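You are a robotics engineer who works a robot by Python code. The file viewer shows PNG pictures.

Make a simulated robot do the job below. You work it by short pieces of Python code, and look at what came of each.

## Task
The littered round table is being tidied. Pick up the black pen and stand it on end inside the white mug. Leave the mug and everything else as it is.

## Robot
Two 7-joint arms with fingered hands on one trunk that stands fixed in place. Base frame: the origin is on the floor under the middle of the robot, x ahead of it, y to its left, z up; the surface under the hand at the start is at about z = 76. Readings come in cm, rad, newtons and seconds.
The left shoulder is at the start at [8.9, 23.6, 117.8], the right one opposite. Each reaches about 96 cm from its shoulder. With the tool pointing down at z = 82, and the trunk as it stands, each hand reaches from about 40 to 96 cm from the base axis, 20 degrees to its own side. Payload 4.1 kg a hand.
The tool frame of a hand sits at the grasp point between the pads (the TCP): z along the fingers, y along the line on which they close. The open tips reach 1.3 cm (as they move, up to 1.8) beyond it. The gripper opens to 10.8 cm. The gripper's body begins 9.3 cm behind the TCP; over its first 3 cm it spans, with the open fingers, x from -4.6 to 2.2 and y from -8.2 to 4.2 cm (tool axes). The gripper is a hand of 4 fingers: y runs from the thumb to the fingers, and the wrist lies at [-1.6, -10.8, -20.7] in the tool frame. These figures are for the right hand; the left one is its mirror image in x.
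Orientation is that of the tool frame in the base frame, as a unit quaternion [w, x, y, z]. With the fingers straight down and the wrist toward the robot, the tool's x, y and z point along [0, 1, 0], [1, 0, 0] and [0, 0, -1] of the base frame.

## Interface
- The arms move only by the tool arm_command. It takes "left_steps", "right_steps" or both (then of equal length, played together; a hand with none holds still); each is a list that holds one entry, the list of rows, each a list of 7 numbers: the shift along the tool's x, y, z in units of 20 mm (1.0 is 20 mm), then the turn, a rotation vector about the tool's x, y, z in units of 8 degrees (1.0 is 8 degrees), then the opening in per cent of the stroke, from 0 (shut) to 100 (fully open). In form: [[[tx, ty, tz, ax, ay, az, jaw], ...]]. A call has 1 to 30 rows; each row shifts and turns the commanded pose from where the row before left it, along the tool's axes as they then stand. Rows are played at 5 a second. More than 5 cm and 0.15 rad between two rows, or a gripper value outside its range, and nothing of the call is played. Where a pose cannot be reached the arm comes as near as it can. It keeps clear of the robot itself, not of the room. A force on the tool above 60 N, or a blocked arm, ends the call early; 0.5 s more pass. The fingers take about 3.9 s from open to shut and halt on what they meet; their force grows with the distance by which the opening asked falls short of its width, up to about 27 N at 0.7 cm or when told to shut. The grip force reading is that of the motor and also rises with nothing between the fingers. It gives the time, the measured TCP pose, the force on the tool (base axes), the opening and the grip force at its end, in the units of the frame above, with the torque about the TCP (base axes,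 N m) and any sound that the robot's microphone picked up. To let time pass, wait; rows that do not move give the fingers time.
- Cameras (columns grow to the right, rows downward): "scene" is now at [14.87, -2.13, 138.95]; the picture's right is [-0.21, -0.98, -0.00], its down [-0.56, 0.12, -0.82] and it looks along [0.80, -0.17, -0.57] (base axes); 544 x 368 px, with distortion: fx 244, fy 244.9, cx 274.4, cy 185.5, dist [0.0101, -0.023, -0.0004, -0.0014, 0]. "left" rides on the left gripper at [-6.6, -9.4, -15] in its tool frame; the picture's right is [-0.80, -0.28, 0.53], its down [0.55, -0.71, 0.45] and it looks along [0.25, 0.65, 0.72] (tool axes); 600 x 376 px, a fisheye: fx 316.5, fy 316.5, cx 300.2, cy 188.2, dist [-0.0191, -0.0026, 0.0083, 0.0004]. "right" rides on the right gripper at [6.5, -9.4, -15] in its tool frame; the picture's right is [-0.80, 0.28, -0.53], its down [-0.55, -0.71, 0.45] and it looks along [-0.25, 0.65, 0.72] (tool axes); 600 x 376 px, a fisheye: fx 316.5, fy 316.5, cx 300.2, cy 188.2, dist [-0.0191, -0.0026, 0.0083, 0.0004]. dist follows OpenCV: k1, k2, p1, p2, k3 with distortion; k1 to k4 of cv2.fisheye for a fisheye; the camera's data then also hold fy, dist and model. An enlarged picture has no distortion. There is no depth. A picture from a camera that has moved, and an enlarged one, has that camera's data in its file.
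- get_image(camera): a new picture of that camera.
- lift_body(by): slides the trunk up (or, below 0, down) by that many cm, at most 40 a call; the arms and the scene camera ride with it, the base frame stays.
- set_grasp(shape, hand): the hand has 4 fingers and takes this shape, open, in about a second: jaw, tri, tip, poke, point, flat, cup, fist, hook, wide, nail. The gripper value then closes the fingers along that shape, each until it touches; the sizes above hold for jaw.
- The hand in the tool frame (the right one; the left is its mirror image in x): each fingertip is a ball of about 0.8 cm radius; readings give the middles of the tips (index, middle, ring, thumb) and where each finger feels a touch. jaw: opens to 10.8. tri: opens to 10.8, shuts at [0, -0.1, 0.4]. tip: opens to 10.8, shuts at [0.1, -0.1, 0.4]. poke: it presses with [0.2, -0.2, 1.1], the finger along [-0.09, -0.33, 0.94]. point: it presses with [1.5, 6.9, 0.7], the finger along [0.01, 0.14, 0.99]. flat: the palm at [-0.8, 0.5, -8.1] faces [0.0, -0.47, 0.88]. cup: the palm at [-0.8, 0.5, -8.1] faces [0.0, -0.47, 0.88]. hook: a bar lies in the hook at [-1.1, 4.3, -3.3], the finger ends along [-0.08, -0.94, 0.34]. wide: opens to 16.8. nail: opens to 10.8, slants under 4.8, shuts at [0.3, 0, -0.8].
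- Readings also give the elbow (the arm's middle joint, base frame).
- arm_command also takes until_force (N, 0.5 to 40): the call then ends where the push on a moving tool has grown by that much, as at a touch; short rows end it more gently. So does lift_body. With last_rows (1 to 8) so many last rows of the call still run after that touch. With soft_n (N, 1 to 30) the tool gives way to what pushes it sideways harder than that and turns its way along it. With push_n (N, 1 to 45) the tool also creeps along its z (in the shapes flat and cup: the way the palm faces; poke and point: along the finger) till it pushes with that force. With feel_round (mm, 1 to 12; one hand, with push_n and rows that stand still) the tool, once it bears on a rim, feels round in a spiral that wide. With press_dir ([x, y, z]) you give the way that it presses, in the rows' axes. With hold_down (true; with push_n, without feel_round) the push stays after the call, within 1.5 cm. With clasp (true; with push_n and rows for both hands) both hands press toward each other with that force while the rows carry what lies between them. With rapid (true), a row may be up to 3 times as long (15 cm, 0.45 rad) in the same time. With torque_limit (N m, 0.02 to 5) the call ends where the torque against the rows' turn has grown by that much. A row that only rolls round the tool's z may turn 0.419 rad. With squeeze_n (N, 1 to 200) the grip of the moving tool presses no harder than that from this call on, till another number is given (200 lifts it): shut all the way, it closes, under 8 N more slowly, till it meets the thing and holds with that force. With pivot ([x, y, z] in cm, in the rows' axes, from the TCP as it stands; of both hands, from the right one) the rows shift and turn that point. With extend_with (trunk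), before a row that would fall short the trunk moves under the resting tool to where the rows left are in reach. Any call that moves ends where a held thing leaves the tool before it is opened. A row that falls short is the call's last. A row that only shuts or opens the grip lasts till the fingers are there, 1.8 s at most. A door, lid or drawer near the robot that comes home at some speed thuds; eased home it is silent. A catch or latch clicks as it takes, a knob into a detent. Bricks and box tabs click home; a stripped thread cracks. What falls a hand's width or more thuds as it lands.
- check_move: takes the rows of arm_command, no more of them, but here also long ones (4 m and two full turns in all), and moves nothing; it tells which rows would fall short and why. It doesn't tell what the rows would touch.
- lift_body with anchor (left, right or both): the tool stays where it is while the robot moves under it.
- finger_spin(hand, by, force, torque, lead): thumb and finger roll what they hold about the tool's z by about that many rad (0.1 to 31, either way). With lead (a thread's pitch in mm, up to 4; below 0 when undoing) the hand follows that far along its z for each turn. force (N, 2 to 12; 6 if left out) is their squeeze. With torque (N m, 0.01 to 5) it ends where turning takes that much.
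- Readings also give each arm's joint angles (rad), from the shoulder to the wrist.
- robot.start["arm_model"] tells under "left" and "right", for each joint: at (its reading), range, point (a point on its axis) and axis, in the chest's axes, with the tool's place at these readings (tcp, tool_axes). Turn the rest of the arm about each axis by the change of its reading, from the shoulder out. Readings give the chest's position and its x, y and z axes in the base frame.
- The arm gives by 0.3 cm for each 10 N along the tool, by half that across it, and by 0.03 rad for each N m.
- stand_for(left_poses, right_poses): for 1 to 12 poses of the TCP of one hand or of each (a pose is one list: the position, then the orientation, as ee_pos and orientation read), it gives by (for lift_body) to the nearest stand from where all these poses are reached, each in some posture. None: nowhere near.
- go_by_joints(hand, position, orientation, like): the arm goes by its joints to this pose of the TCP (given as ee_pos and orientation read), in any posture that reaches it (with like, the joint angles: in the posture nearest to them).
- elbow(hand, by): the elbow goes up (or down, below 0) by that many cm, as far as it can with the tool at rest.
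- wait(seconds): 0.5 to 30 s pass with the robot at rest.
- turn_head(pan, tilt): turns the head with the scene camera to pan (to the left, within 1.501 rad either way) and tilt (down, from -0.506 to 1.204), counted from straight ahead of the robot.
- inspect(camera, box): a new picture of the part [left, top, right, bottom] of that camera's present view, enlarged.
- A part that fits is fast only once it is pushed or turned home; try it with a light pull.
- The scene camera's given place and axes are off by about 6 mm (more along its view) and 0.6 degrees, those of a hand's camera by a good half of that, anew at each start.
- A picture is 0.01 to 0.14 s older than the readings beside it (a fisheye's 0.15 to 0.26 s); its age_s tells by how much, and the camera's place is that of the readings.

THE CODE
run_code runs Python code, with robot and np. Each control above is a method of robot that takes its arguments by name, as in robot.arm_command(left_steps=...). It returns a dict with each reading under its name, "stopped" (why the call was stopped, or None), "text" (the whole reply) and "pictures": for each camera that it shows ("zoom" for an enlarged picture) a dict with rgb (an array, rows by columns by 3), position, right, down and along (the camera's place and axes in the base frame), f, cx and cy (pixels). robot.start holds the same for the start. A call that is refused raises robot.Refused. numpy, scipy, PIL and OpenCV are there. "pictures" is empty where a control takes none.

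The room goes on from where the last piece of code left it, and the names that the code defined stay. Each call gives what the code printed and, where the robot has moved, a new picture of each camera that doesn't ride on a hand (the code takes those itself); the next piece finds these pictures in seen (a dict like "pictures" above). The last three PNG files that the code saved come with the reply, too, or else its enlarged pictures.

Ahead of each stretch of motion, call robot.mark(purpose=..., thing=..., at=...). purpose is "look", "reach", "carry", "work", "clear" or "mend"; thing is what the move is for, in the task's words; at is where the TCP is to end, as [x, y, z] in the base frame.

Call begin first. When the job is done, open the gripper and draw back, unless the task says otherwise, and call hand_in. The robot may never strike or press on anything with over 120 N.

Request:
begin()

```text
The code runs in /workdir/runs/start0.
time: 0.0
left_ee_pos: [65.51, 15.42, 108.75]
left_orientation: [0.0, 0.707, 0.707, -0.001]
left_wrist_force: [0.4, -0.7, 0.6]
left_moment: [0.05, 0.0, 0.02]
left_finger_gap: 10.77
left_finger_force: 0.2
left_shape: jaw
left_fingertips: [[-0.94, 6.06, 0.42], [0.98, 6.21, 0.44], [2.74, 6.22, 0.01], [0.65, -6.04, 0.18]]
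left_joint angles: [1.105, 0.73, -0.595, 2.047, 0.853, -1.911, 1.094]
left_elbow: [42.04, 40.85, 108.92]
right_ee_pos: [56.86, -36.27, 111.23]
right_orientation: [0.0, 0.707, 0.708, 0.0]
right_wrist_force: [0.5, 0.7, 0.0]
right_moment: [0.02, 0.0, -0.02]
right_finger_gap: 10.79
right_finger_force: 0.0
right_shape: jaw
right_fingertips: [[0.94, 6.17, 0.36], [-1.03, 6.17, 0.38], [-2.85, 6.22, -0.04], [-0.7, -6.03, 0.23]]
right_joint angles: [0.824, 1.473, -0.396, 2.267, 1.293, -1.485, 0.972]
right_elbow: [22.42, -59.63, 119.08]
trunk travel left (down, up): [-67.3, 26.7]
chest position: [0.38, -0.08, 116.53]
chest axes: [[1.0, -0.0002, -0.004], [0.0002, 1.0, 0.001], [0.004, -0.001, 1.0]]
head pan, tilt: [-0.211, 0.6]
at 0 s; pictures: scene
```

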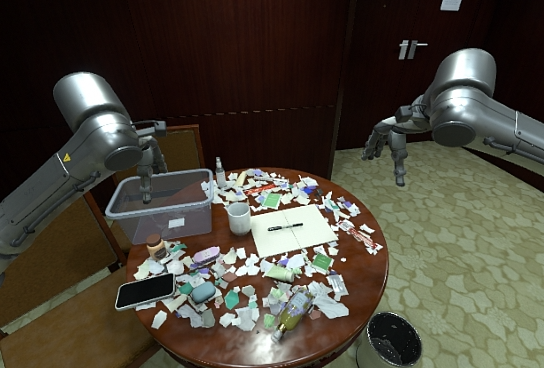

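```python
print(robot.start.keys())
print(robot.start['arm_model'])
from PIL import Image
p=robot.start['pictures']['scene']
print({k:v for k,v in p.items() if k!='rgb'})
z1=robot.inspect(camera='scene',box=[210,180,350,275])
z2=robot.inspect(camera='scene',box=[255,207,315,247])
z3=robot.inspect(camera='scene',box=[207,195,273,240])
for i,z in enumerate([z1,z2,z3]):
    q=z['pictures']['zoom']
    print({k:v for k,v in q.items() if k!='rgb'},q['rgb'].shape)
    Image.fromarray(q['rgb']).save(f'z{i}.png')
```

```text
dict_keys(['stopped', 'text', 'time', 'left_ee_pos', 'left_orientation', 'left_wrist_force', 'left_moment', 'left_finger_gap', 'left_finger_force', 'left_shape', 'left_fingertips', 'left_joint angles', 'left_elbow', 'right_ee_pos', 'right_orientation', 'right_wrist_force', 'right_moment', 'right_finger_gap', 'right_finger_force', 'right_shape', 'right_fingertips', 'right_joint angles', 'right_elbow', 'trunk travel left (down, up)', 'chest position', 'chest axes', 'head pan, tilt', 'pictures', 'arm_model'])
{'left': {'at': [1.1041, 0.73025, -0.59551, 2.04797, 0.85416, -1.91114, 1.0945], 'range': [[-1.15192, 2.96706], [-0.40143, 2.56563], [-2.56563, 2.56563], [0.03491, 2.51327], [-2.86234, 2.86234], [-2.00713, 2.00713], [-3.00197, 3.00197]], 'point': [[6.54, 16.68, 0.04], [8.48, 23.68, 1.18], [17.81, 29.65, -1.86], [41.42, 41.43, -7.51], [46.03, 33.07, -2.0], [53.81, 17.27, 13.37], [57.15, 17.27, 9.0]], 'axis': [[0.0012, -0.9556, -0.2946], [0.4466, -0.2631, 0.8552], [-0.8127, -0.5191, 0.2647], [0.0593, -0.5257, -0.8486], [-0.1415, 0.8371, -0.5284], [-0.7061, -0.4595, -0.5388], [-0.6068, 0.0004, 0.7948]], 'slides': [False, False, False, False, False, False, False], 'tcp': [64.77, 15.64, -7.25], 'tool_axes': [[-0.0007, 1.0, -0.0011], [1.0, 0.0007, 0.0063], [0.0063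, -0.0011, -1.0]]}, 'right': {'at': [0.8231, 1.47323, -0.39689, 2.26771, 1.29277, -1.48475, 0.97197], 'range': [[-1.15192, 2.96706], [-0.40143, 2.56563], [-2.56563, 2.56563], [0.03491, 2.51327], [-2.86234, 2.86234], [-2.00713, 2.00713], [-3.00197, 3.00197]], 'point': [[6.54, -16.45, 0.07], [8.13, -23.61, 0.75], [11.39, -34.62, 1.01], [21.8, -59.45, 2.81], [29.54, -52.52, 6.49], [45.0, -37.7, 15.86], [48.33, -37.71, 11.49]], 'axis': [[-0.0012, -0.9551, 0.2964], [-0.6772, -0.2173, -0.7029], [0.2838, -0.9586, 0.0229], [-0.3643, -0.0857, 0.9273], [0.4979, 0.8236, 0.2717], [0.6567, -0.5627, 0.5021], [0.6071, -0.0005, -0.7947]], 'slides': [False, False, False, False, False, False, False], 'tcp': [55.95, -36.1, -4.76], 'tool_axes': [[-0.0007, 1.0, -0.0012], [1.0, 0.0007, 0.0066], [0.0066, -0.0012, -1.0]]}}
{'position': array([ 14.87,  -2.13, 138.95]), 'right': array([-2.101e-01, -9.777e-01, -1.000e-04]), 'down': array([-0.5559,  0.1196, -0.8226]), 'along': array([ 0.8042, -0.1728, -0.5686]), 'f': 244.0, 'cx': 274.4, 'cy': 185.5, 'fy': 244.9, 'dist': array([ 0.0101, -0.023 , -0.0004, -0.0014,  0.    ]), 'model': 'radial', 'age_s': 0.052}
{'position': array([ 14.87,  -2.13, 138.95]), 'right': array([-2.101e-01, -9.777e-01, -1.000e-04]), 'down': array([-0.5559,  0.1196, -0.8226]), 'along': array([ 0.8042, -0.1728, -0.5686]), 'f': 948.6, 'cx': 249.7, 'cy': 22.8, 'age_s': 0.052} (371, 544, 3)
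{'position': array([ 14.87,  -2.13, 138.95]), 'right': array([-2.101e-01, -9.777e-01, -1.000e-04]), 'down': array([-0.5559,  0.1196, -0.8226]), 'along': array([ 0.8042, -0.1728, -0.5686]), 'f': 2212.2, 'cx': 175.6, 'cy': -189.2, 'age_s': 0.052} (371, 544, 3)
{'position': array([ 14.87,  -2.13, 138.95]), 'right': array([-2.101e-01, -9.777e-01, -1.000e-04]), 'down': array([-0.5559,  0.1196, -0.8226]), 'along': array([ 0.8042, -0.1728, -0.5686]), 'f': 2015.9, 'cx': 555.6, 'cy': -77.7, 'age_s': 0.052} (371, 544, 3)
at 0 s; pictures: z0.png, z1.png, z2.png
```

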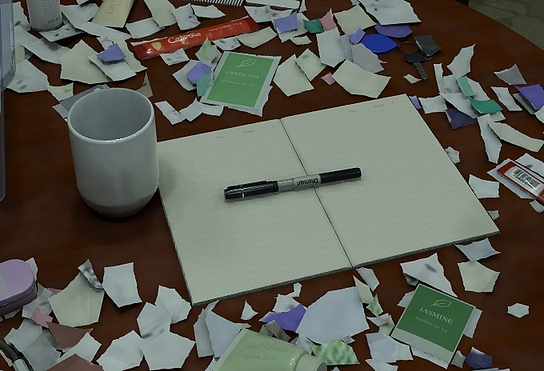

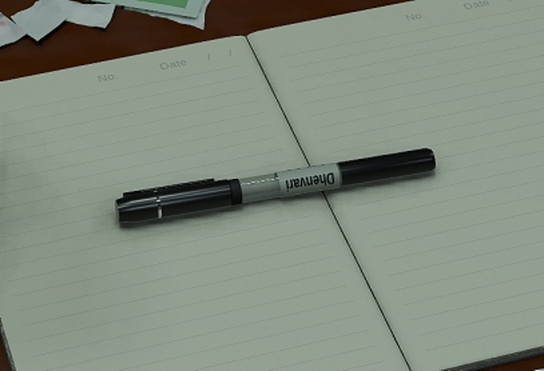

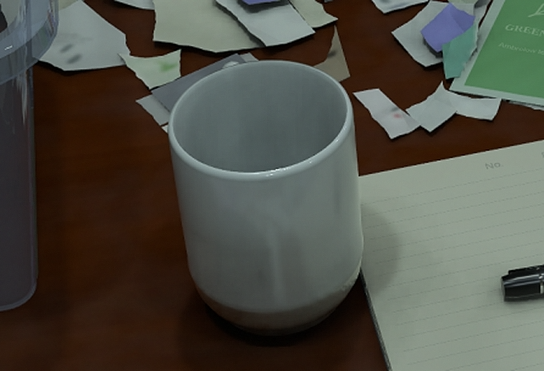

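```python
Z=[z1['pictures']['zoom'],z2['pictures']['zoom'],z3['pictures']['zoom']]
L0=robot.get_image(camera='left')['pictures']['left']
R0=robot.get_image(camera='right')['pictures']['right']
for n,q in (('L0',L0),('R0',R0)):
    print({k:v for k,v in q.items() if k!='rgb'})
    Image.fromarray(q['rgb']).resize((1200,752),Image.LANCZOS).save(n+'.png')
Image.fromarray(p['rgb']).resize((1088,736),Image.LANCZOS).save('S0.png')
```

```text
{'position': array([ 56.31,   8.73, 124.07]), 'right': array([-0.2829, -0.7983, -0.5318]), 'down': array([-0.7068,  0.5482, -0.4471]), 'along': array([ 0.6484,  0.2493, -0.7193]), 'f': 316.5, 'cx': 300.2, 'cy': 188.2, 'fy': 316.5, 'dist': array([-0.0191, -0.0026,  0.0083,  0.0004]), 'model': 'fisheye', 'age_s': 0.192}
{'position': array([ 47.45, -29.65, 126.25]), 'right': array([ 0.2848, -0.7974,  0.532 ]), 'down': array([-0.7055, -0.5501, -0.4468]), 'along': array([ 0.649 , -0.2481, -0.7193]), 'f': 316.5, 'cx': 300.2, 'cy': 188.2, 'fy': 316.5, 'dist': array([-0.0191, -0.0026,  0.0083,  0.0004]), 'model': 'fisheye', 'age_s': 0.245}
at 0 s; pictures: L0.png, R0.png, S0.png
```

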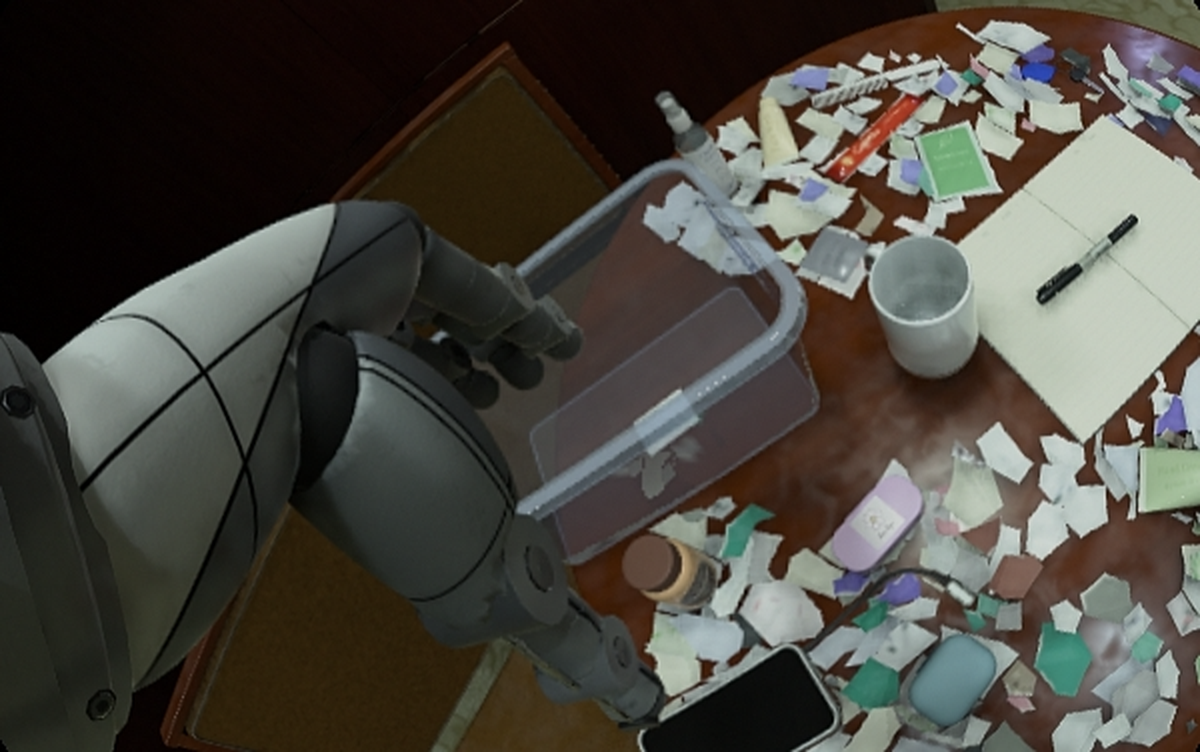

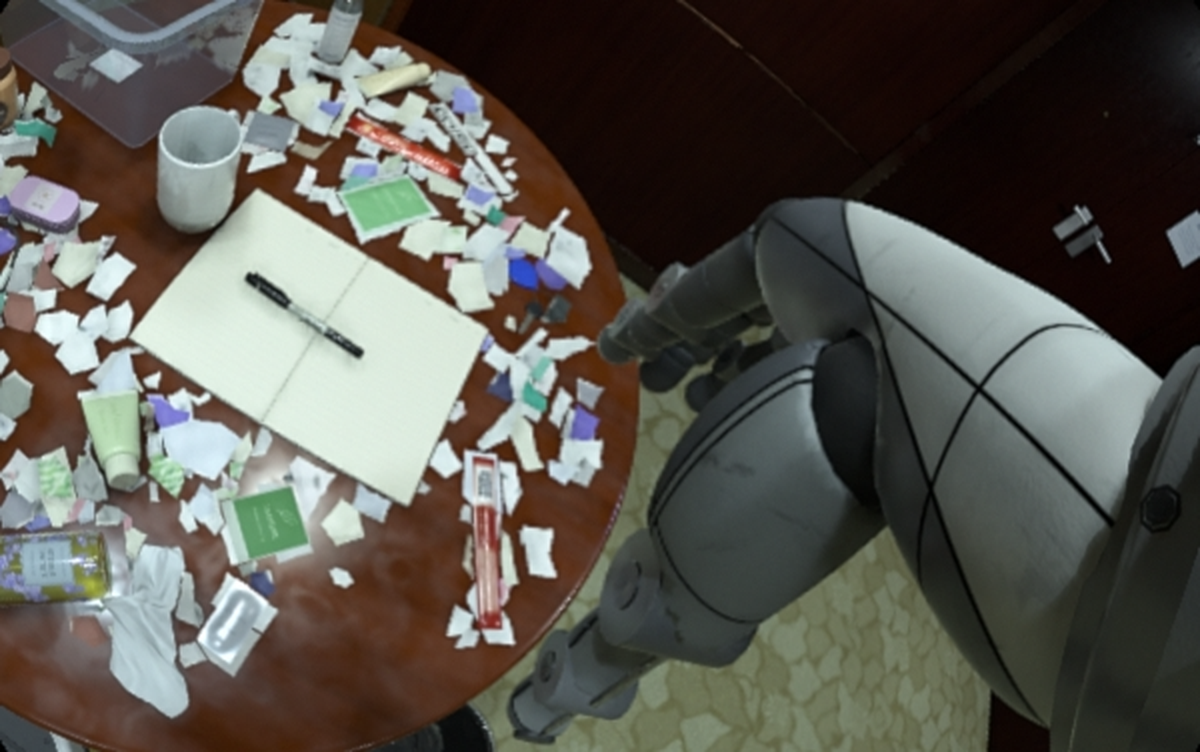

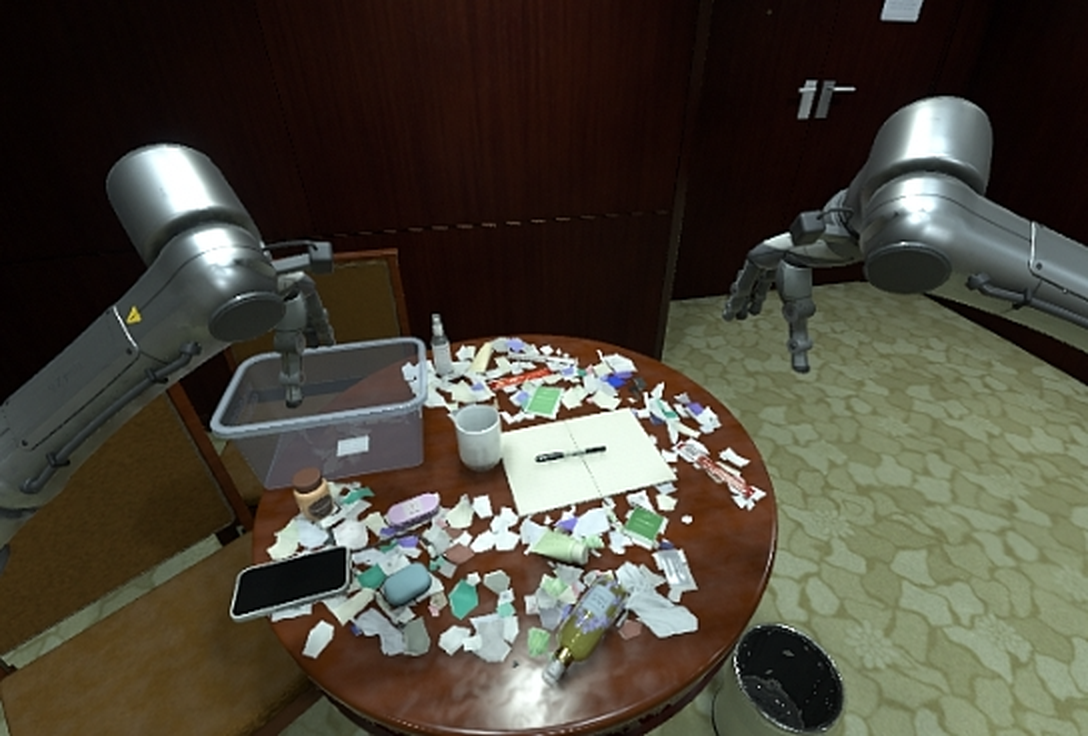

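```python
ZL=robot.inspect(camera='left',box=[420,85,585,195])['pictures']['zoom']
ZR=robot.inspect(camera='right',box=[50,45,210,195])['pictures']['zoom']
for n,q in (('ZL',ZL),('ZR',ZR)):
    print({k:v for k,v in q.items() if k!='rgb'},q['rgb'].shape)
    h,w=q['rgb'].shape[:2]
    Image.fromarray(q['rgb']).resize((w*2,h*2),Image.LANCZOS).save(n+'.png')
q=Z[0];h,w=q['rgb'].shape[:2]
Image.fromarray(q['rgb']).resize((w*2,h*2),Image.LANCZOS).save('ZS.png')
```

```text
{'position': array([ 56.31,   8.73, 124.07]), 'right': array([-0.2829, -0.7983, -0.5318]), 'down': array([-0.7068,  0.5482, -0.4471]), 'along': array([ 0.6484,  0.2493, -0.7193]), 'f': 617.2, 'cx': -246.4, 'cy': 443.6, 'age_s': 0.192} (600, 600, 3)
{'position': array([ 47.45, -29.65, 126.25]), 'right': array([ 0.2848, -0.7974,  0.532 ]), 'down': array([-0.7055, -0.5501, -0.4468]), 'along': array([ 0.649 , -0.2481, -0.7193]), 'f': 703.9, 'cx': 806.4, 'cy': 520.8, 'age_s': 0.245} (600, 600, 3)
at 0 s; pictures: ZL.png, ZR.png, ZS.png
```

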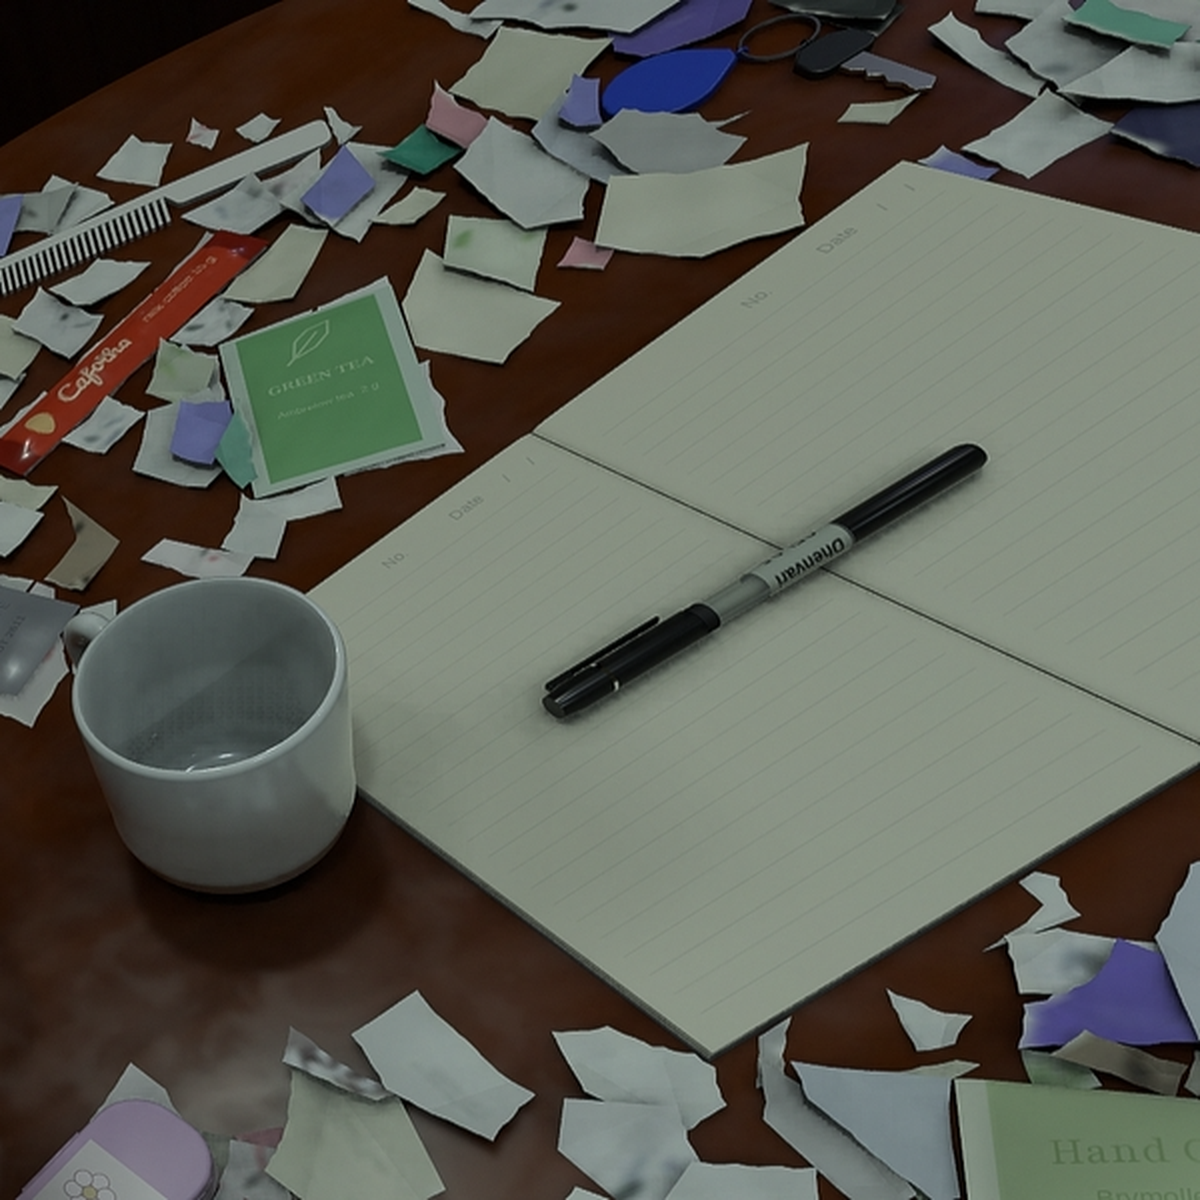

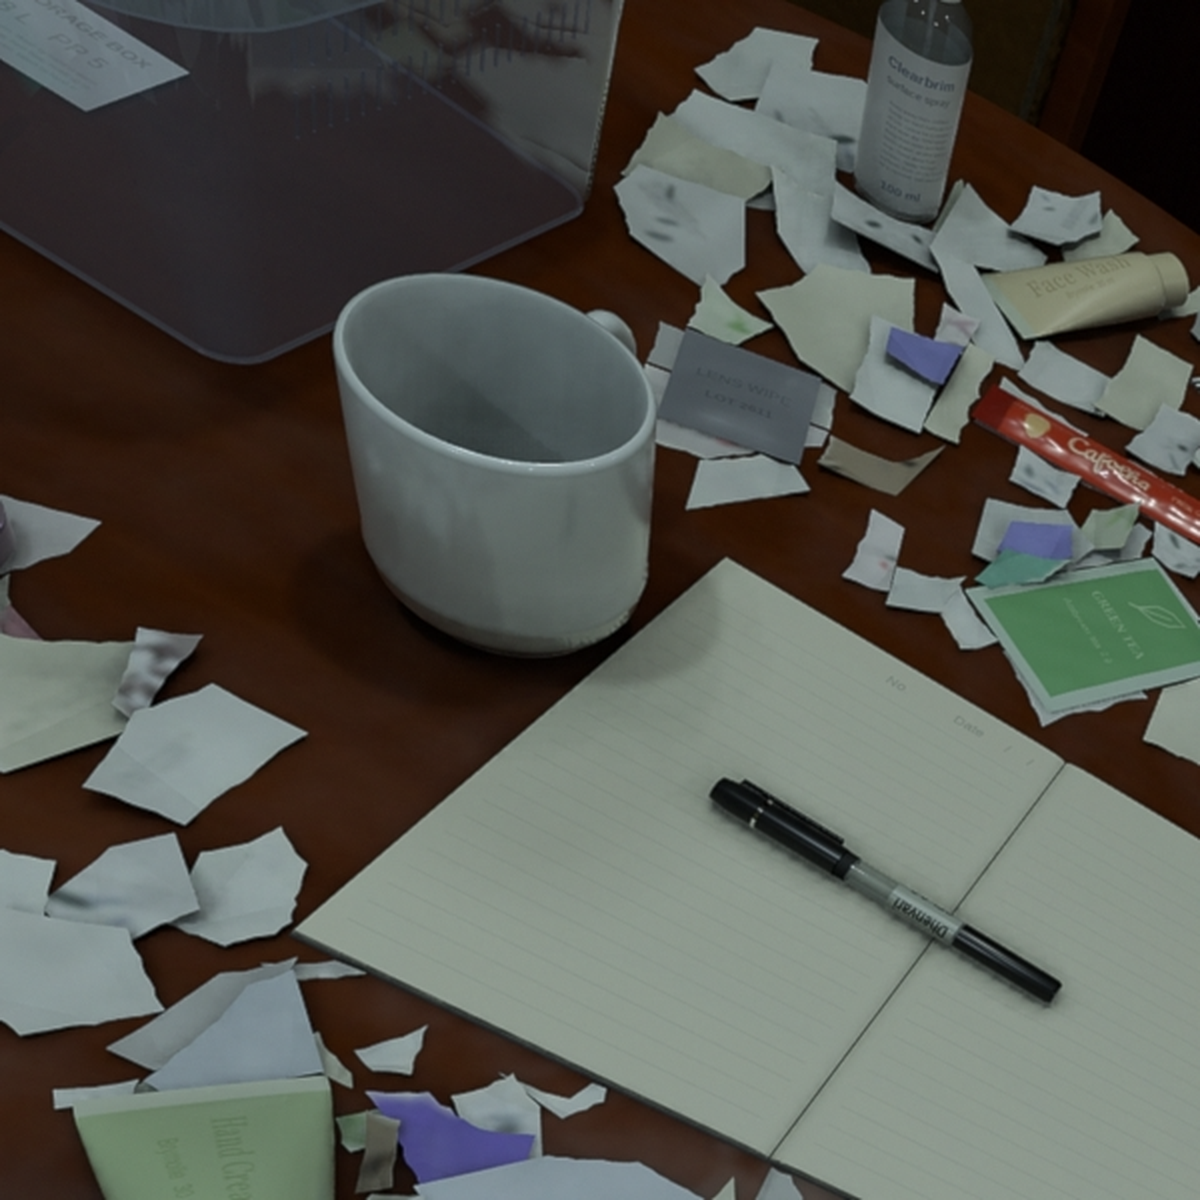

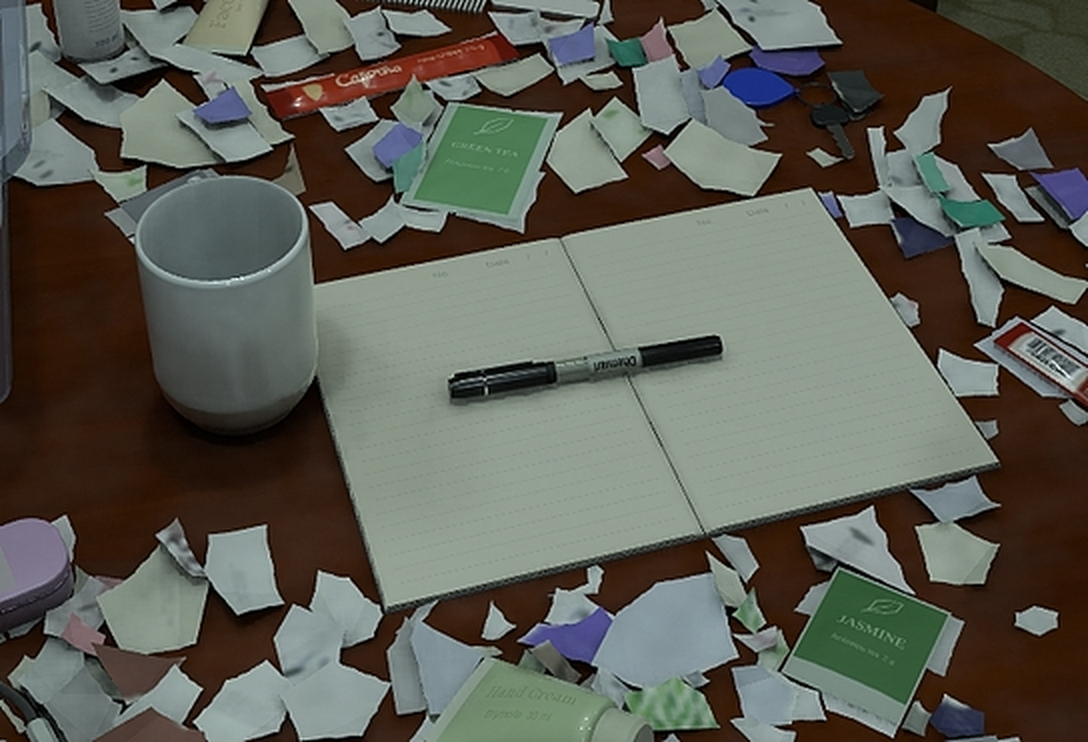

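```python
from scipy.optimize import least_squares
from scipy.spatial.transform import Rotation as Rot
def ray(c,u,v,s=1):
    u=(u+.5)/s-.5; v=(v+.5)/s-.5
    d=c['along']+c['right']*(u-c['cx'])/c['f']+c['down']*(v-c['cy'])/c.get('fy',c['f'])
    return np.array(c['position'],float),d/np.linalg.norm(d)
def tri(rs):
    A=np.zeros((3,3));b=np.zeros(3)
    for o,d in rs:
        M=np.eye(3)-np.outer(d,d);A+=M;b+=M@o
    x=np.linalg.solve(A,b)
    return x,[round(float(np.linalg.norm(np.cross(x-o,d))),2) for o,d in rs]
def proj(c,P):
    d=np.array(P)-c['position']
    return np.array([c['cx']+c['f']*(d@c['right'])/(d@c['along']),c['cy']+c['f']*(d@c['down'])/(d@c['along'])]).T
def onz(r,z):
    o,d=r;return o+d*(z-o[2])/d[2]
ZS=Z[0]
pts={'cap':[(553,707),(714,789),(450,388)],'tail':[(982,453),(1056,994),(722,345)],
'nl':[(711,1053),(293,930),(386,606)],'gf':[(533,433),(1065,763),(561,238)],'gn':[None,(771,1157),(703,531)],'fr':[(902,161),None,(812,187)],
'scrap':[(417,990),(212,684),(207,533)],'scrap2':[(534,1097),(307,733),(267,525)],'tea':[(387,277),None,(562,114)],'tea2':[(219,346),(967,590),(401,203)]}
for k,v in pts.items():
    rs=[ray(c,*uv,2) for c,uv in zip((ZL,ZR,ZS),v) if uv]
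    x,e=tri(rs);print(k,x.round(2),e, tri(rs[:2])[0].round(2))
rim={'L':[(73,690),(90,645),(140,600),(230,576),(300,594),(338,635),(345,670),(325,718),(270,760),(190,783),(120,768),(85,735)],
'R':[(334,335),(350,300),(430,273),(520,284),(600,325),(645,372),(655,410),(630,455),(545,475),(460,459),(390,418),(345,370)],
'S':[(135,238),(150,203),(190,180),(230,176),(280,187),(308,225),(295,258),(260,279),(215,285),(165,275),(142,257)]}
def res(x):
    r=[]
    for c,k in ((ZL,'L'),(ZR,'R'),(ZS,'S')):
        for uv in rim[k]:
            P=onz(ray(c,*uv,2),x[2]); r.append(np.hypot(*(P[:2]-x[:2]))-x[3])
    return r
s=least_squares(res,[75,-3,86,4]);print(s.x,np.round(s.fun,2))
```

```text
cap [ 77.   -12.42  77.46] [0.85, 0.68, 1.07] [ 76.98 -12.05  78.45]
tail [ 77.24 -25.66  77.38] [0.86, 0.63, 1.03] [ 77.15 -25.18  78.54]
nl [65.72 -7.68 76.89] [0.69, 0.66, 0.89] [65.82 -7.4  77.79]
gf [ 87.34 -20.17  76.63] [0.87, 0.68, 1.2] [ 87.2  -19.72  77.73]
gn [ 66.36 -21.54  76.9 ] [0.52, 0.52] [ 66.36 -21.54  76.9 ]
fr [ 90.49 -36.08  74.48] [0.8, 0.8] [ 90.49 -36.08  74.48]
scrap [70.09 -1.78 78.9 ] [1.48, 0.63, 1.36] [70.   -2.16 80.79]
scrap2 [68.54 -3.65 78.85] [1.56, 1.69, 0.31] [68.57 -3.53 79.08]
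tea [101.86 -24.89  72.92] [0.82, 0.82] [101.86 -24.89  72.92]
tea2 [ 92.11 -13.03  79.48] [5.06, 1.71, 3.44] [ 91.82 -12.92  82.29]
[79.89240382 -2.80094361 86.25099402  3.93107864] [ 0.4   0.75  1.01  0.91  0.43 -0.09 -0.38 -0.73 -0.99 -0.77 -0.42 -0.08
  0.48  0.78  1.    0.95  0.45 -0.06 -0.48 -0.85 -0.86 -0.59 -0.35  0.13
 -0.78 -1.61 -1.72 -1.36 -0.26  0.93  1.47  1.48  1.06  0.39 -0.22]
at 0 s; pictures: none, as the robot has not moved
```

```python
import cv2
def zoom(cam,box): return robot.inspect(camera=cam,box=box)['pictures']['zoom']
views={'S':[zoom('scene',b) for b in ([200,160,300,228],[280,165,380,233],[200,215,300,283],[285,215,385,283],[200,270,300,338],[270,265,370,333],[130,230,230,298])],
'L':[zoom('left',b) for b in ([380,20,500,140],[480,10,600,130],[480,110,600,230],[400,200,520,320],[480,200,600,320],[310,240,430,360],[440,256,560,376])],
'R':[zoom('right',b) for b in ([110,10,230,130],[190,60,310,180],[190,160,310,280],[0,80,120,200],[0,170,120,290],[90,120,210,240],[80,220,200,340])]}
# top-down rectification
X0,X1,Y0,Y1,sc=40,112,-55,25,16
def rect(c,z=76.3):
    xs=X1-np.arange(int((X1-X0)*sc))/sc; ys=Y1-np.arange(int((Y1-Y0)*sc))/sc
    P=np.stack(np.broadcast_arrays(xs[:,None],ys[None,:],z),-1)
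    d=P-c['position'];w=d@c['along']
    u=c['cx']+c['f']*(d@c['right'])/w;v=c['cy']+c['f']*(d@c['down'])/w
    u[w<1]=-9
    im=cv2.remap(c['rgb'],u.astype('f4'),v.astype('f4'),cv2.INTER_CUBIC)
    h,ww=c['rgb'].shape[:2]
    return im,(u>2)&(u<ww-3)&(v>2)&(v<h-3)
mos={}
for k,vs in views.items():
    M=None
    for c in vs:
        im,m=rect(c)
        if M is None: M=np.zeros_like(im);MM=np.zeros_like(m)
        M[m]=im[m];MM|=m
    mos[k]=(M,MM);Image.fromarray(M).save(f'mos{k}.png')
```

```text
at 0 s; pictures: mosS.png, mosL.png, mosR.png
```

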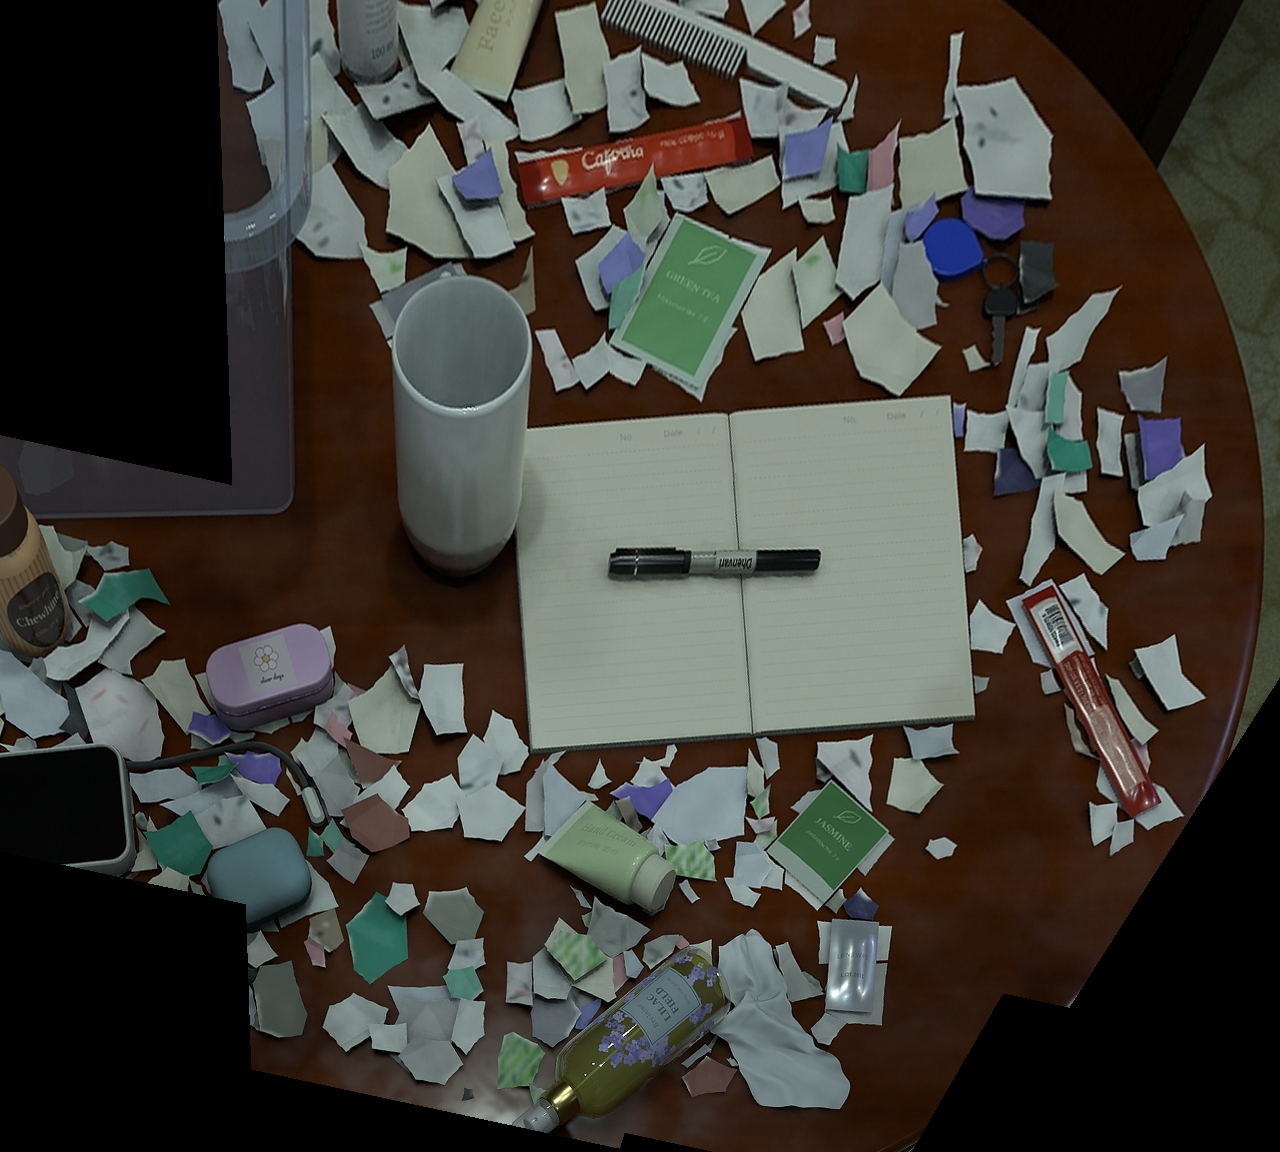

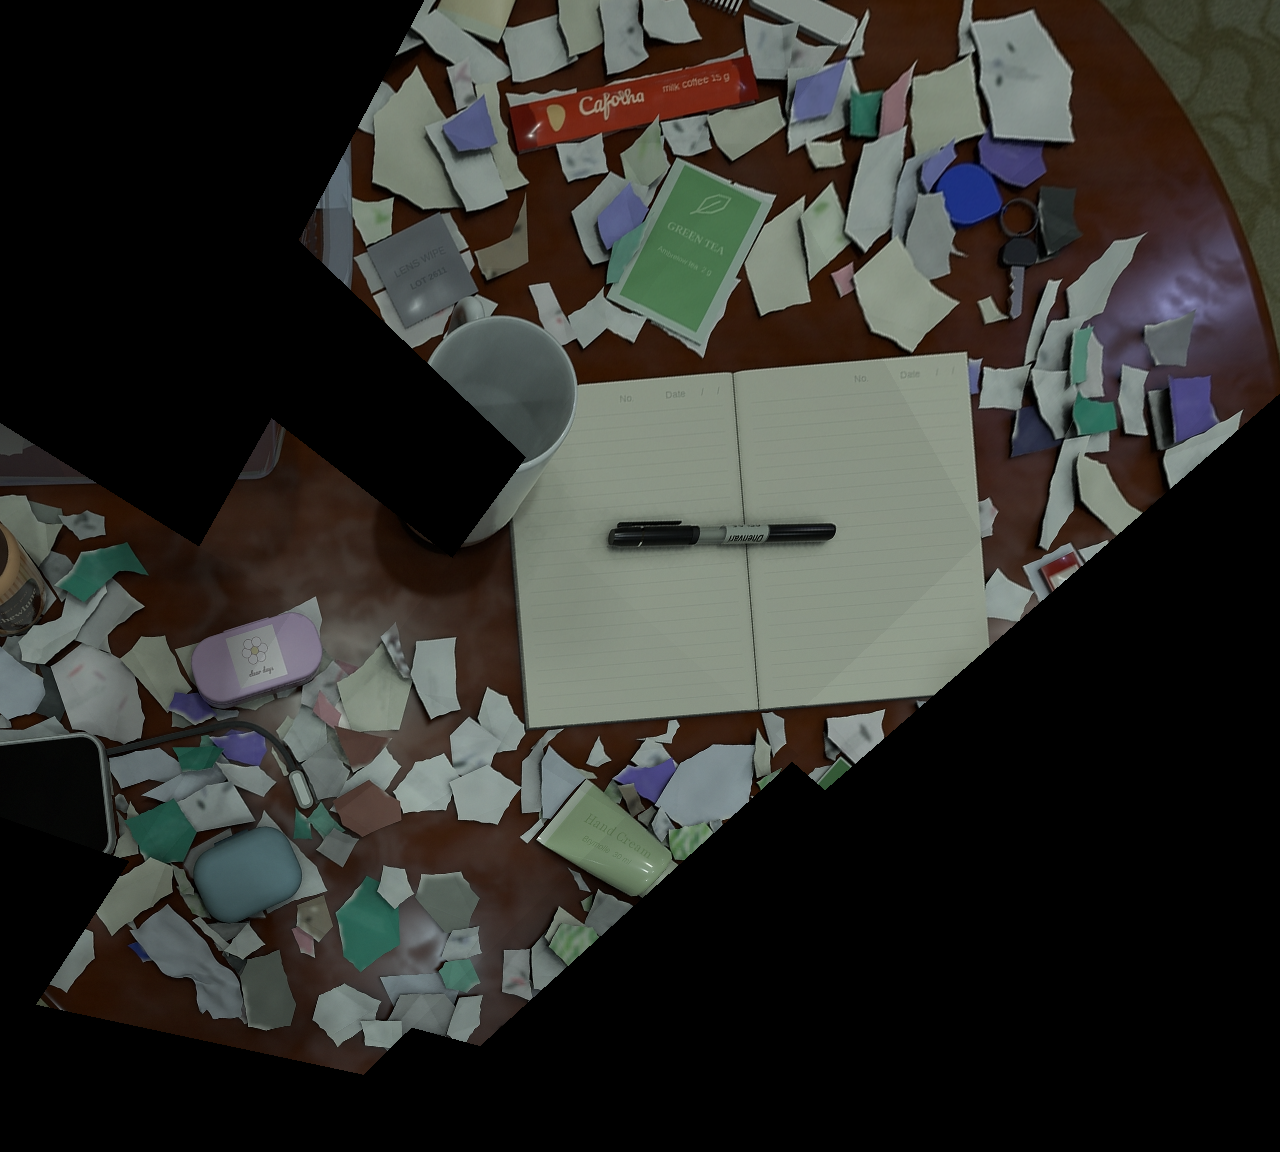

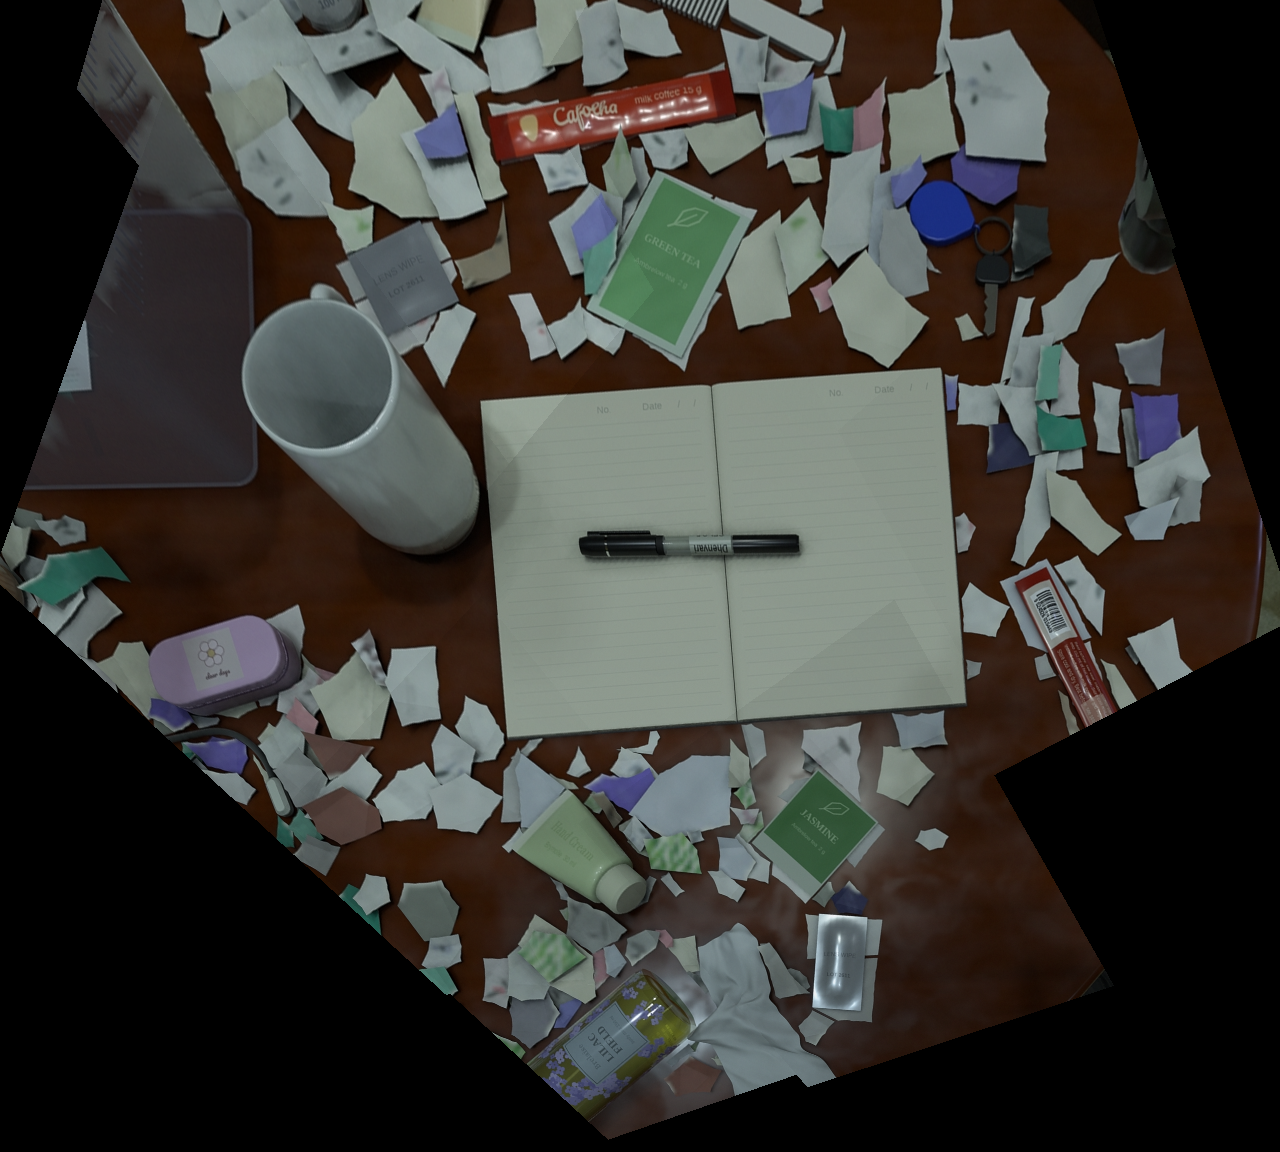

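```python
sift=cv2.SIFT_create(6000,contrastThreshold=0.02)
F={k:sift.detectAndCompute(cv2.cvtColor(M,cv2.COLOR_RGB2GRAY),cv2.erode(m.astype('u1'),np.ones((15,15),'u1'))) for k,(M,m) in mos.items()}
def w(pt): return np.array([X1-pt[1]/sc,Y1-pt[0]/sc,76.3])
cams={'S':ZS,'L':ZL,'R':ZR}
def camM(c): return np.stack([c['right'],c['down'],c['along']],1)
def nrm(c,P):
    d=(P-c['position'])@camM(c);return d[...,:2]/d[...,2:]
matches={}
for a,b in (('S','L'),('S','R'),('L','R')):
    m=cv2.BFMatcher().knnMatch(F[a][1],F[b][1],k=2)
    g=[(F[a][0][x.queryIdx].pt,F[b][0][x.trainIdx].pt) for x,y in m if x.distance<.7*y.distance]
    A=np.array([x for x,y in g]);B=np.array([y for x,y in g])
    H,inl=cv2.findHomography(A,B,cv2.RANSAC,5);inl=inl.ravel()>0
    print(a,b,len(g),inl.sum())
    matches[a,b]=(nrm(cams[a],np.array([w(x) for x in A[inl]])),nrm(cams[b],np.array([w(x) for x in B[inl]])))
def rays(k,x,n):
    i='SLR'.index(k);q=x[7*i:7*i+7];c=cams[k]
    if k=='S': n2=n*(1+q[6])
    else:
        r=np.linalg.norm(n,axis=1,keepdims=True);n2=n/r*np.tan(np.arctan(r)*(1+q[6]))
    d=np.c_[n2,np.ones(len(n))]@(Rot.from_rotvec(q[3:6]).as_matrix()@camM(c)).T
    return c['position']+q[:3],d/np.linalg.norm(d,axis=1,keepdims=True)
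def mid(o1,d1,o2,d2):
    n=np.cross(d1,d2);nn=np.linalg.norm(n,axis=1);e=(n@(o2-o1))/nn
    t=np.einsum('ij,ij->i',np.cross(o2-o1,d2),n)/nn**2
    return o1+d1*t[:,None]+n/nn[:,None]*e[:,None]/2,e
def res(x,fs):
    r=[]
    for (a,b),(na,nb) in matches.items():
        P,e=mid(*rays(a,x,na),*rays(b,x,nb))
        r+= [np.arcsinh(e/0.06),np.arcsinh((P[:,2]-x[21])/0.4)]
    sg=np.array([.6,.6,.6,.0105,.0105,.0105,fs]+[.4,.4,.4,.008,.008,.008,fs]*2)
    return np.concatenate(r+[x[:21]/sg])
for fs in (1e-4,0.01):
    s=least_squares(res,np.r_[np.zeros(21),76.5],args=(fs,),x_scale='jac');xb=s.x
    print(fs,s.cost,np.round(xb[:21].reshape(3,7),3),xb[21])
    def ray2(k,c,u,v,s_=2):
        u=(u+.5)/s_-.5; v=(v+.5)/s_-.5
        o,d=rays(k,xb,np.array([[(u-c['cx'])/c['f'],(v-c['cy'])/c['f']]]));return o,d[0]
    for k,v in list(pts.items())[:6]:
        x,e=tri([ray2(kk,cams[kk],*uv) for kk,uv in zip('LRS',v) if uv]);print(k,x.round(2),e)
    def rr(x): return [np.hypot(*(onz(ray2(k,cams[k],*uv),x[2])[:2]-x[:2]))-x[3] for k in 'LRS' for uv in rim[k]]
    s=least_squares(rr,[75,-3,86,4]);print('rim',s.x,np.std(s.fun))
```

```text
S L 515 310
S R 546 412
L R 237 167
0.0001 210.52178551990914 [[ 0.87  -0.011  0.738  0.006 -0.005  0.003  0.   ]
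 [-0.754 -1.014 -0.227  0.006  0.008 -0.006 -0.   ]
 [ 0.367  1.019 -0.101 -0.004  0.009  0.    -0.   ]] 79.46362812959357
cap [ 75.15 -12.05  80.24] [0.06, 0.08, 0.05]
tail [ 75.27 -24.54  80.27] [0.02, 0.06, 0.04]
nl [64.56 -7.53 79.62] [0.01, 0.03, 0.03]
gf [ 84.79 -19.37  79.54] [0.04, 0.01, 0.04]
gn [ 65.66 -20.82  79.47] [0.06, 0.06]
fr [ 85.92 -32.68  79.54] [0.04, 0.04]
rim [77.89433598 -3.08890525 88.71156713  3.60306119] 0.07024184158186804
0.01 209.45609217078984 [[ 0.847 -0.019  0.736  0.007 -0.005  0.003 -0.004]
 [-0.676 -1.03  -0.264  0.006  0.009 -0.006 -0.002]
 [ 0.299  1.039 -0.063 -0.002  0.009  0.002 -0.005]] 79.41303423754265
cap [ 75.19 -11.99  80.2 ] [0.06, 0.08, 0.04]
tail [ 75.3  -24.44  80.23] [0.02, 0.06, 0.04]
nl [64.63 -7.49 79.58] [0.01, 0.03, 0.03]
gf [ 84.8  -19.28  79.5 ] [0.04, 0.01, 0.04]
gn [ 65.71 -20.74  79.43] [0.06, 0.06]
fr [ 85.92 -32.55  79.49] [0.04, 0.04]
rim [77.92658039 -3.06388674 88.65469615  3.59352975] 0.06864032657826628
at 0 s; pictures: none, as the robot has not moved
```

```python
def res(x,fs,zs):
    r=[];k=np.linalg.norm(cams['L']['position']+x[7:10]-cams['R']['position']-x[14:17])/39.4
    k=(k*(130-x[21])/53.5)**.5
    for (a,b),(na,nb) in matches.items():
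        P,e=mid(*rays(a,x,na),*rays(b,x,nb))
        r+= [np.arcsinh(e/0.06/k)*.6,np.arcsinh((P[:,2]-x[21])/0.4/k)*.4]
    sg=np.array([.6,.6,.6,.0105,.0105,.0105,fs]+[.4,.4,.4,.008,.008,.008,fs]*2)
    return np.concatenate(r+[x[:21]/sg,[(x[21]-76.4)/zs]])
for fs,zs in ((1e-4,10),(0.01,10),(1e-4,.4),(0.01,.4)):
    s=least_squares(res,np.r_[np.zeros(21),76.5],args=(fs,zs),x_scale='jac');xb=s.x
    print(fs,s.cost,np.round(xb[:21].reshape(3,7),3),xb[21])
    for k,v in list(pts.items())[:6]:
        x,e=tri([ray2(kk,cams[kk],*uv) for kk,uv in zip('LRS',v) if uv]);print(k,x.round(2),e)
    s=least_squares(rr,[75,-3,86,4]);print('rim',s.x,np.std(s.fun))
```

```text
0.0001 70.61055159002143 [[-0.311  0.264  1.113  0.005 -0.007  0.003  0.   ]
 [-0.338 -0.36  -0.429  0.006  0.006 -0.006 -0.   ]
 [ 0.476  0.242 -0.218 -0.005  0.008  0.    -0.   ]] 77.522134295229
cap [ 76.41 -12.18  78.32] [0.06, 0.09, 0.05]
tail [ 76.53 -25.17  78.36] [0.03, 0.07, 0.04]
nl [65.4  -7.48 77.67] [0.01, 0.03, 0.03]
gf [ 86.44 -19.79  77.6 ] [0.04, 0.01, 0.04]
gn [ 66.54 -21.3   77.51] [0.06, 0.06]
fr [ 87.61 -33.64  77.6 ] [0.04, 0.04]
rim [79.25056614 -2.86333874 87.13562631  3.74851877] 0.07342124704556413
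0.01 69.73621689035141 [[-2.580e-01  2.420e-01  1.014e+00  6.000e-03 -7.000e-03  3.000e-03
   1.000e-03]
 [-2.760e-01 -3.280e-01 -4.610e-01  7.000e-03  6.000e-03 -5.000e-03
  -0.000e+00]
 [ 3.910e-01  2.210e-01 -1.410e-01 -3.000e-03  7.000e-03  0.000e+00
  -4.000e-03]] 77.36143137956097
cap [ 76.58 -12.15  78.17] [0.06, 0.09, 0.05]
tail [ 76.7  -25.17  78.2 ] [0.02, 0.07, 0.05]
nl [65.54 -7.45 77.51] [0.01, 0.03, 0.03]
gf [ 86.63 -19.78  77.45] [0.04, 0.01, 0.04]
gn [ 66.67 -21.3   77.36] [0.06, 0.06]
fr [ 87.82 -33.67  77.43] [0.04, 0.04]
rim [79.4121669  -2.82128787 87.01408577  3.75774967] 0.07371767513932494
0.0001 71.79341442086472 [[-0.689  0.354  1.137  0.005 -0.006  0.003  0.   ]
 [-0.206 -0.151 -0.619  0.006  0.007 -0.006 -0.   ]
 [ 0.512 -0.007 -0.372 -0.005  0.008 -0.    -0.   ]] 76.73775122625582
cap [ 76.8  -12.22  77.55] [0.06, 0.09, 0.05]
tail [ 76.92 -25.37  77.59] [0.03, 0.07, 0.04]
nl [65.65 -7.47 76.89] [0.01, 0.03, 0.03]
gf [ 86.95 -19.93  76.82] [0.04, 0.01, 0.04]
gn [ 66.8  -21.46  76.74] [0.06, 0.06]
fr [ 88.14 -33.95  76.82] [0.04, 0.04]
rim [79.67303877 -2.78963478 86.48084591  3.79527889] 0.0740943504397632
0.01 70.567928033872 [[-5.57e-01  3.13e-01  1.01e+00  6.00e-03 -7.00e-03  3.00e-03  2.00e-03]
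 [-1.69e-01 -1.45e-01 -6.14e-01  7.00e-03  6.00e-03 -5.00e-03 -1.00e-03]
 [ 4.17e-01  6.00e-03 -2.60e-01 -4.00e-03  7.00e-03  0.00e+00 -4.00e-03]] 76.67707691966768
cap [ 76.93 -12.19  77.5 ] [0.06, 0.09, 0.05]
tail [ 77.05 -25.35  77.53] [0.02, 0.07, 0.05]
nl [65.77 -7.44 76.84] [0.01, 0.03, 0.03]
gf [ 87.1  -19.91  76.77] [0.04, 0.01, 0.04]
gn [ 66.91 -21.44  76.69] [0.06, 0.06]
fr [ 88.32 -33.95  76.74] [0.04, 0.04]
rim [79.79522916 -2.75947702 86.44650691  3.79911321] 0.07446978448904602
at 0 s; pictures: none, as the robot has not moved
```

```python
robot.mark(purpose='reach',thing='black pen',at=[76.9,-15.5,78])
r=robot.set_grasp(shape='nail',hand='right')
print(r['text'])
a=zoom('scene',[345,95,475,195]);h,w_=a['rgb'].shape[:2]
Image.fromarray(a['rgb']).resize((w_*2,h*2),Image.LANCZOS).save('a.png')
R1=robot.get_image(camera='right')['pictures']['right']
Image.fromarray(R1['rgb']).resize((1200,752),Image.LANCZOS).save('b.png')
```

```text
time: 0.9
left_ee_pos: [65.55, 15.46, 108.77]
left_orientation: [-0.001, 0.707, 0.707, 0.0]
left_wrist_force: [0.0, 0.0, -0.3]
left_moment: [0.0, 0.03, -0.02]
left_finger_gap: 10.77
left_finger_force: 0.0
left_shape: jaw
left_fingertips: [[-0.94, 6.06, 0.42], [0.98, 6.21, 0.44], [2.74, 6.22, 0.01], [0.65, -6.04, 0.18]]
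left_joint angles: [1.105, 0.73, -0.595, 2.046, 0.855, -1.911, 1.093]
left_elbow: [42.04, 40.85, 108.92]
right_ee_pos: [56.81, -36.23, 111.22]
right_orientation: [-0.001, 0.707, 0.708, 0.001]
right_wrist_force: [0.4, -0.5, -0.3]
right_moment: [0.0, 0.0, -0.03]
right_finger_gap: 10.01
right_finger_force: 0.1
right_shape: nail
right_fingertips: [[0.15, 6.17, 0.3], [-1.01, -0.4, -4.42], [-2.73, -0.73, -5.64], [-0.7, -6.03, 0.23]]
right_joint angles: [0.822, 1.473, -0.396, 2.269, 1.293, -1.485, 0.974]
right_elbow: [22.5, -59.76, 119.13]
trunk travel left (down, up): [-67.3, 26.7]
chest position: [0.38, -0.08, 116.53]
chest axes: [[1.0, 0.0, -0.0039], [0.0, 1.0, 0.001], [0.0039, -0.001, 1.0]]
head pan, tilt: [-0.211, 0.6]
at 3 s; pictures: scene, a.png, b.png
```

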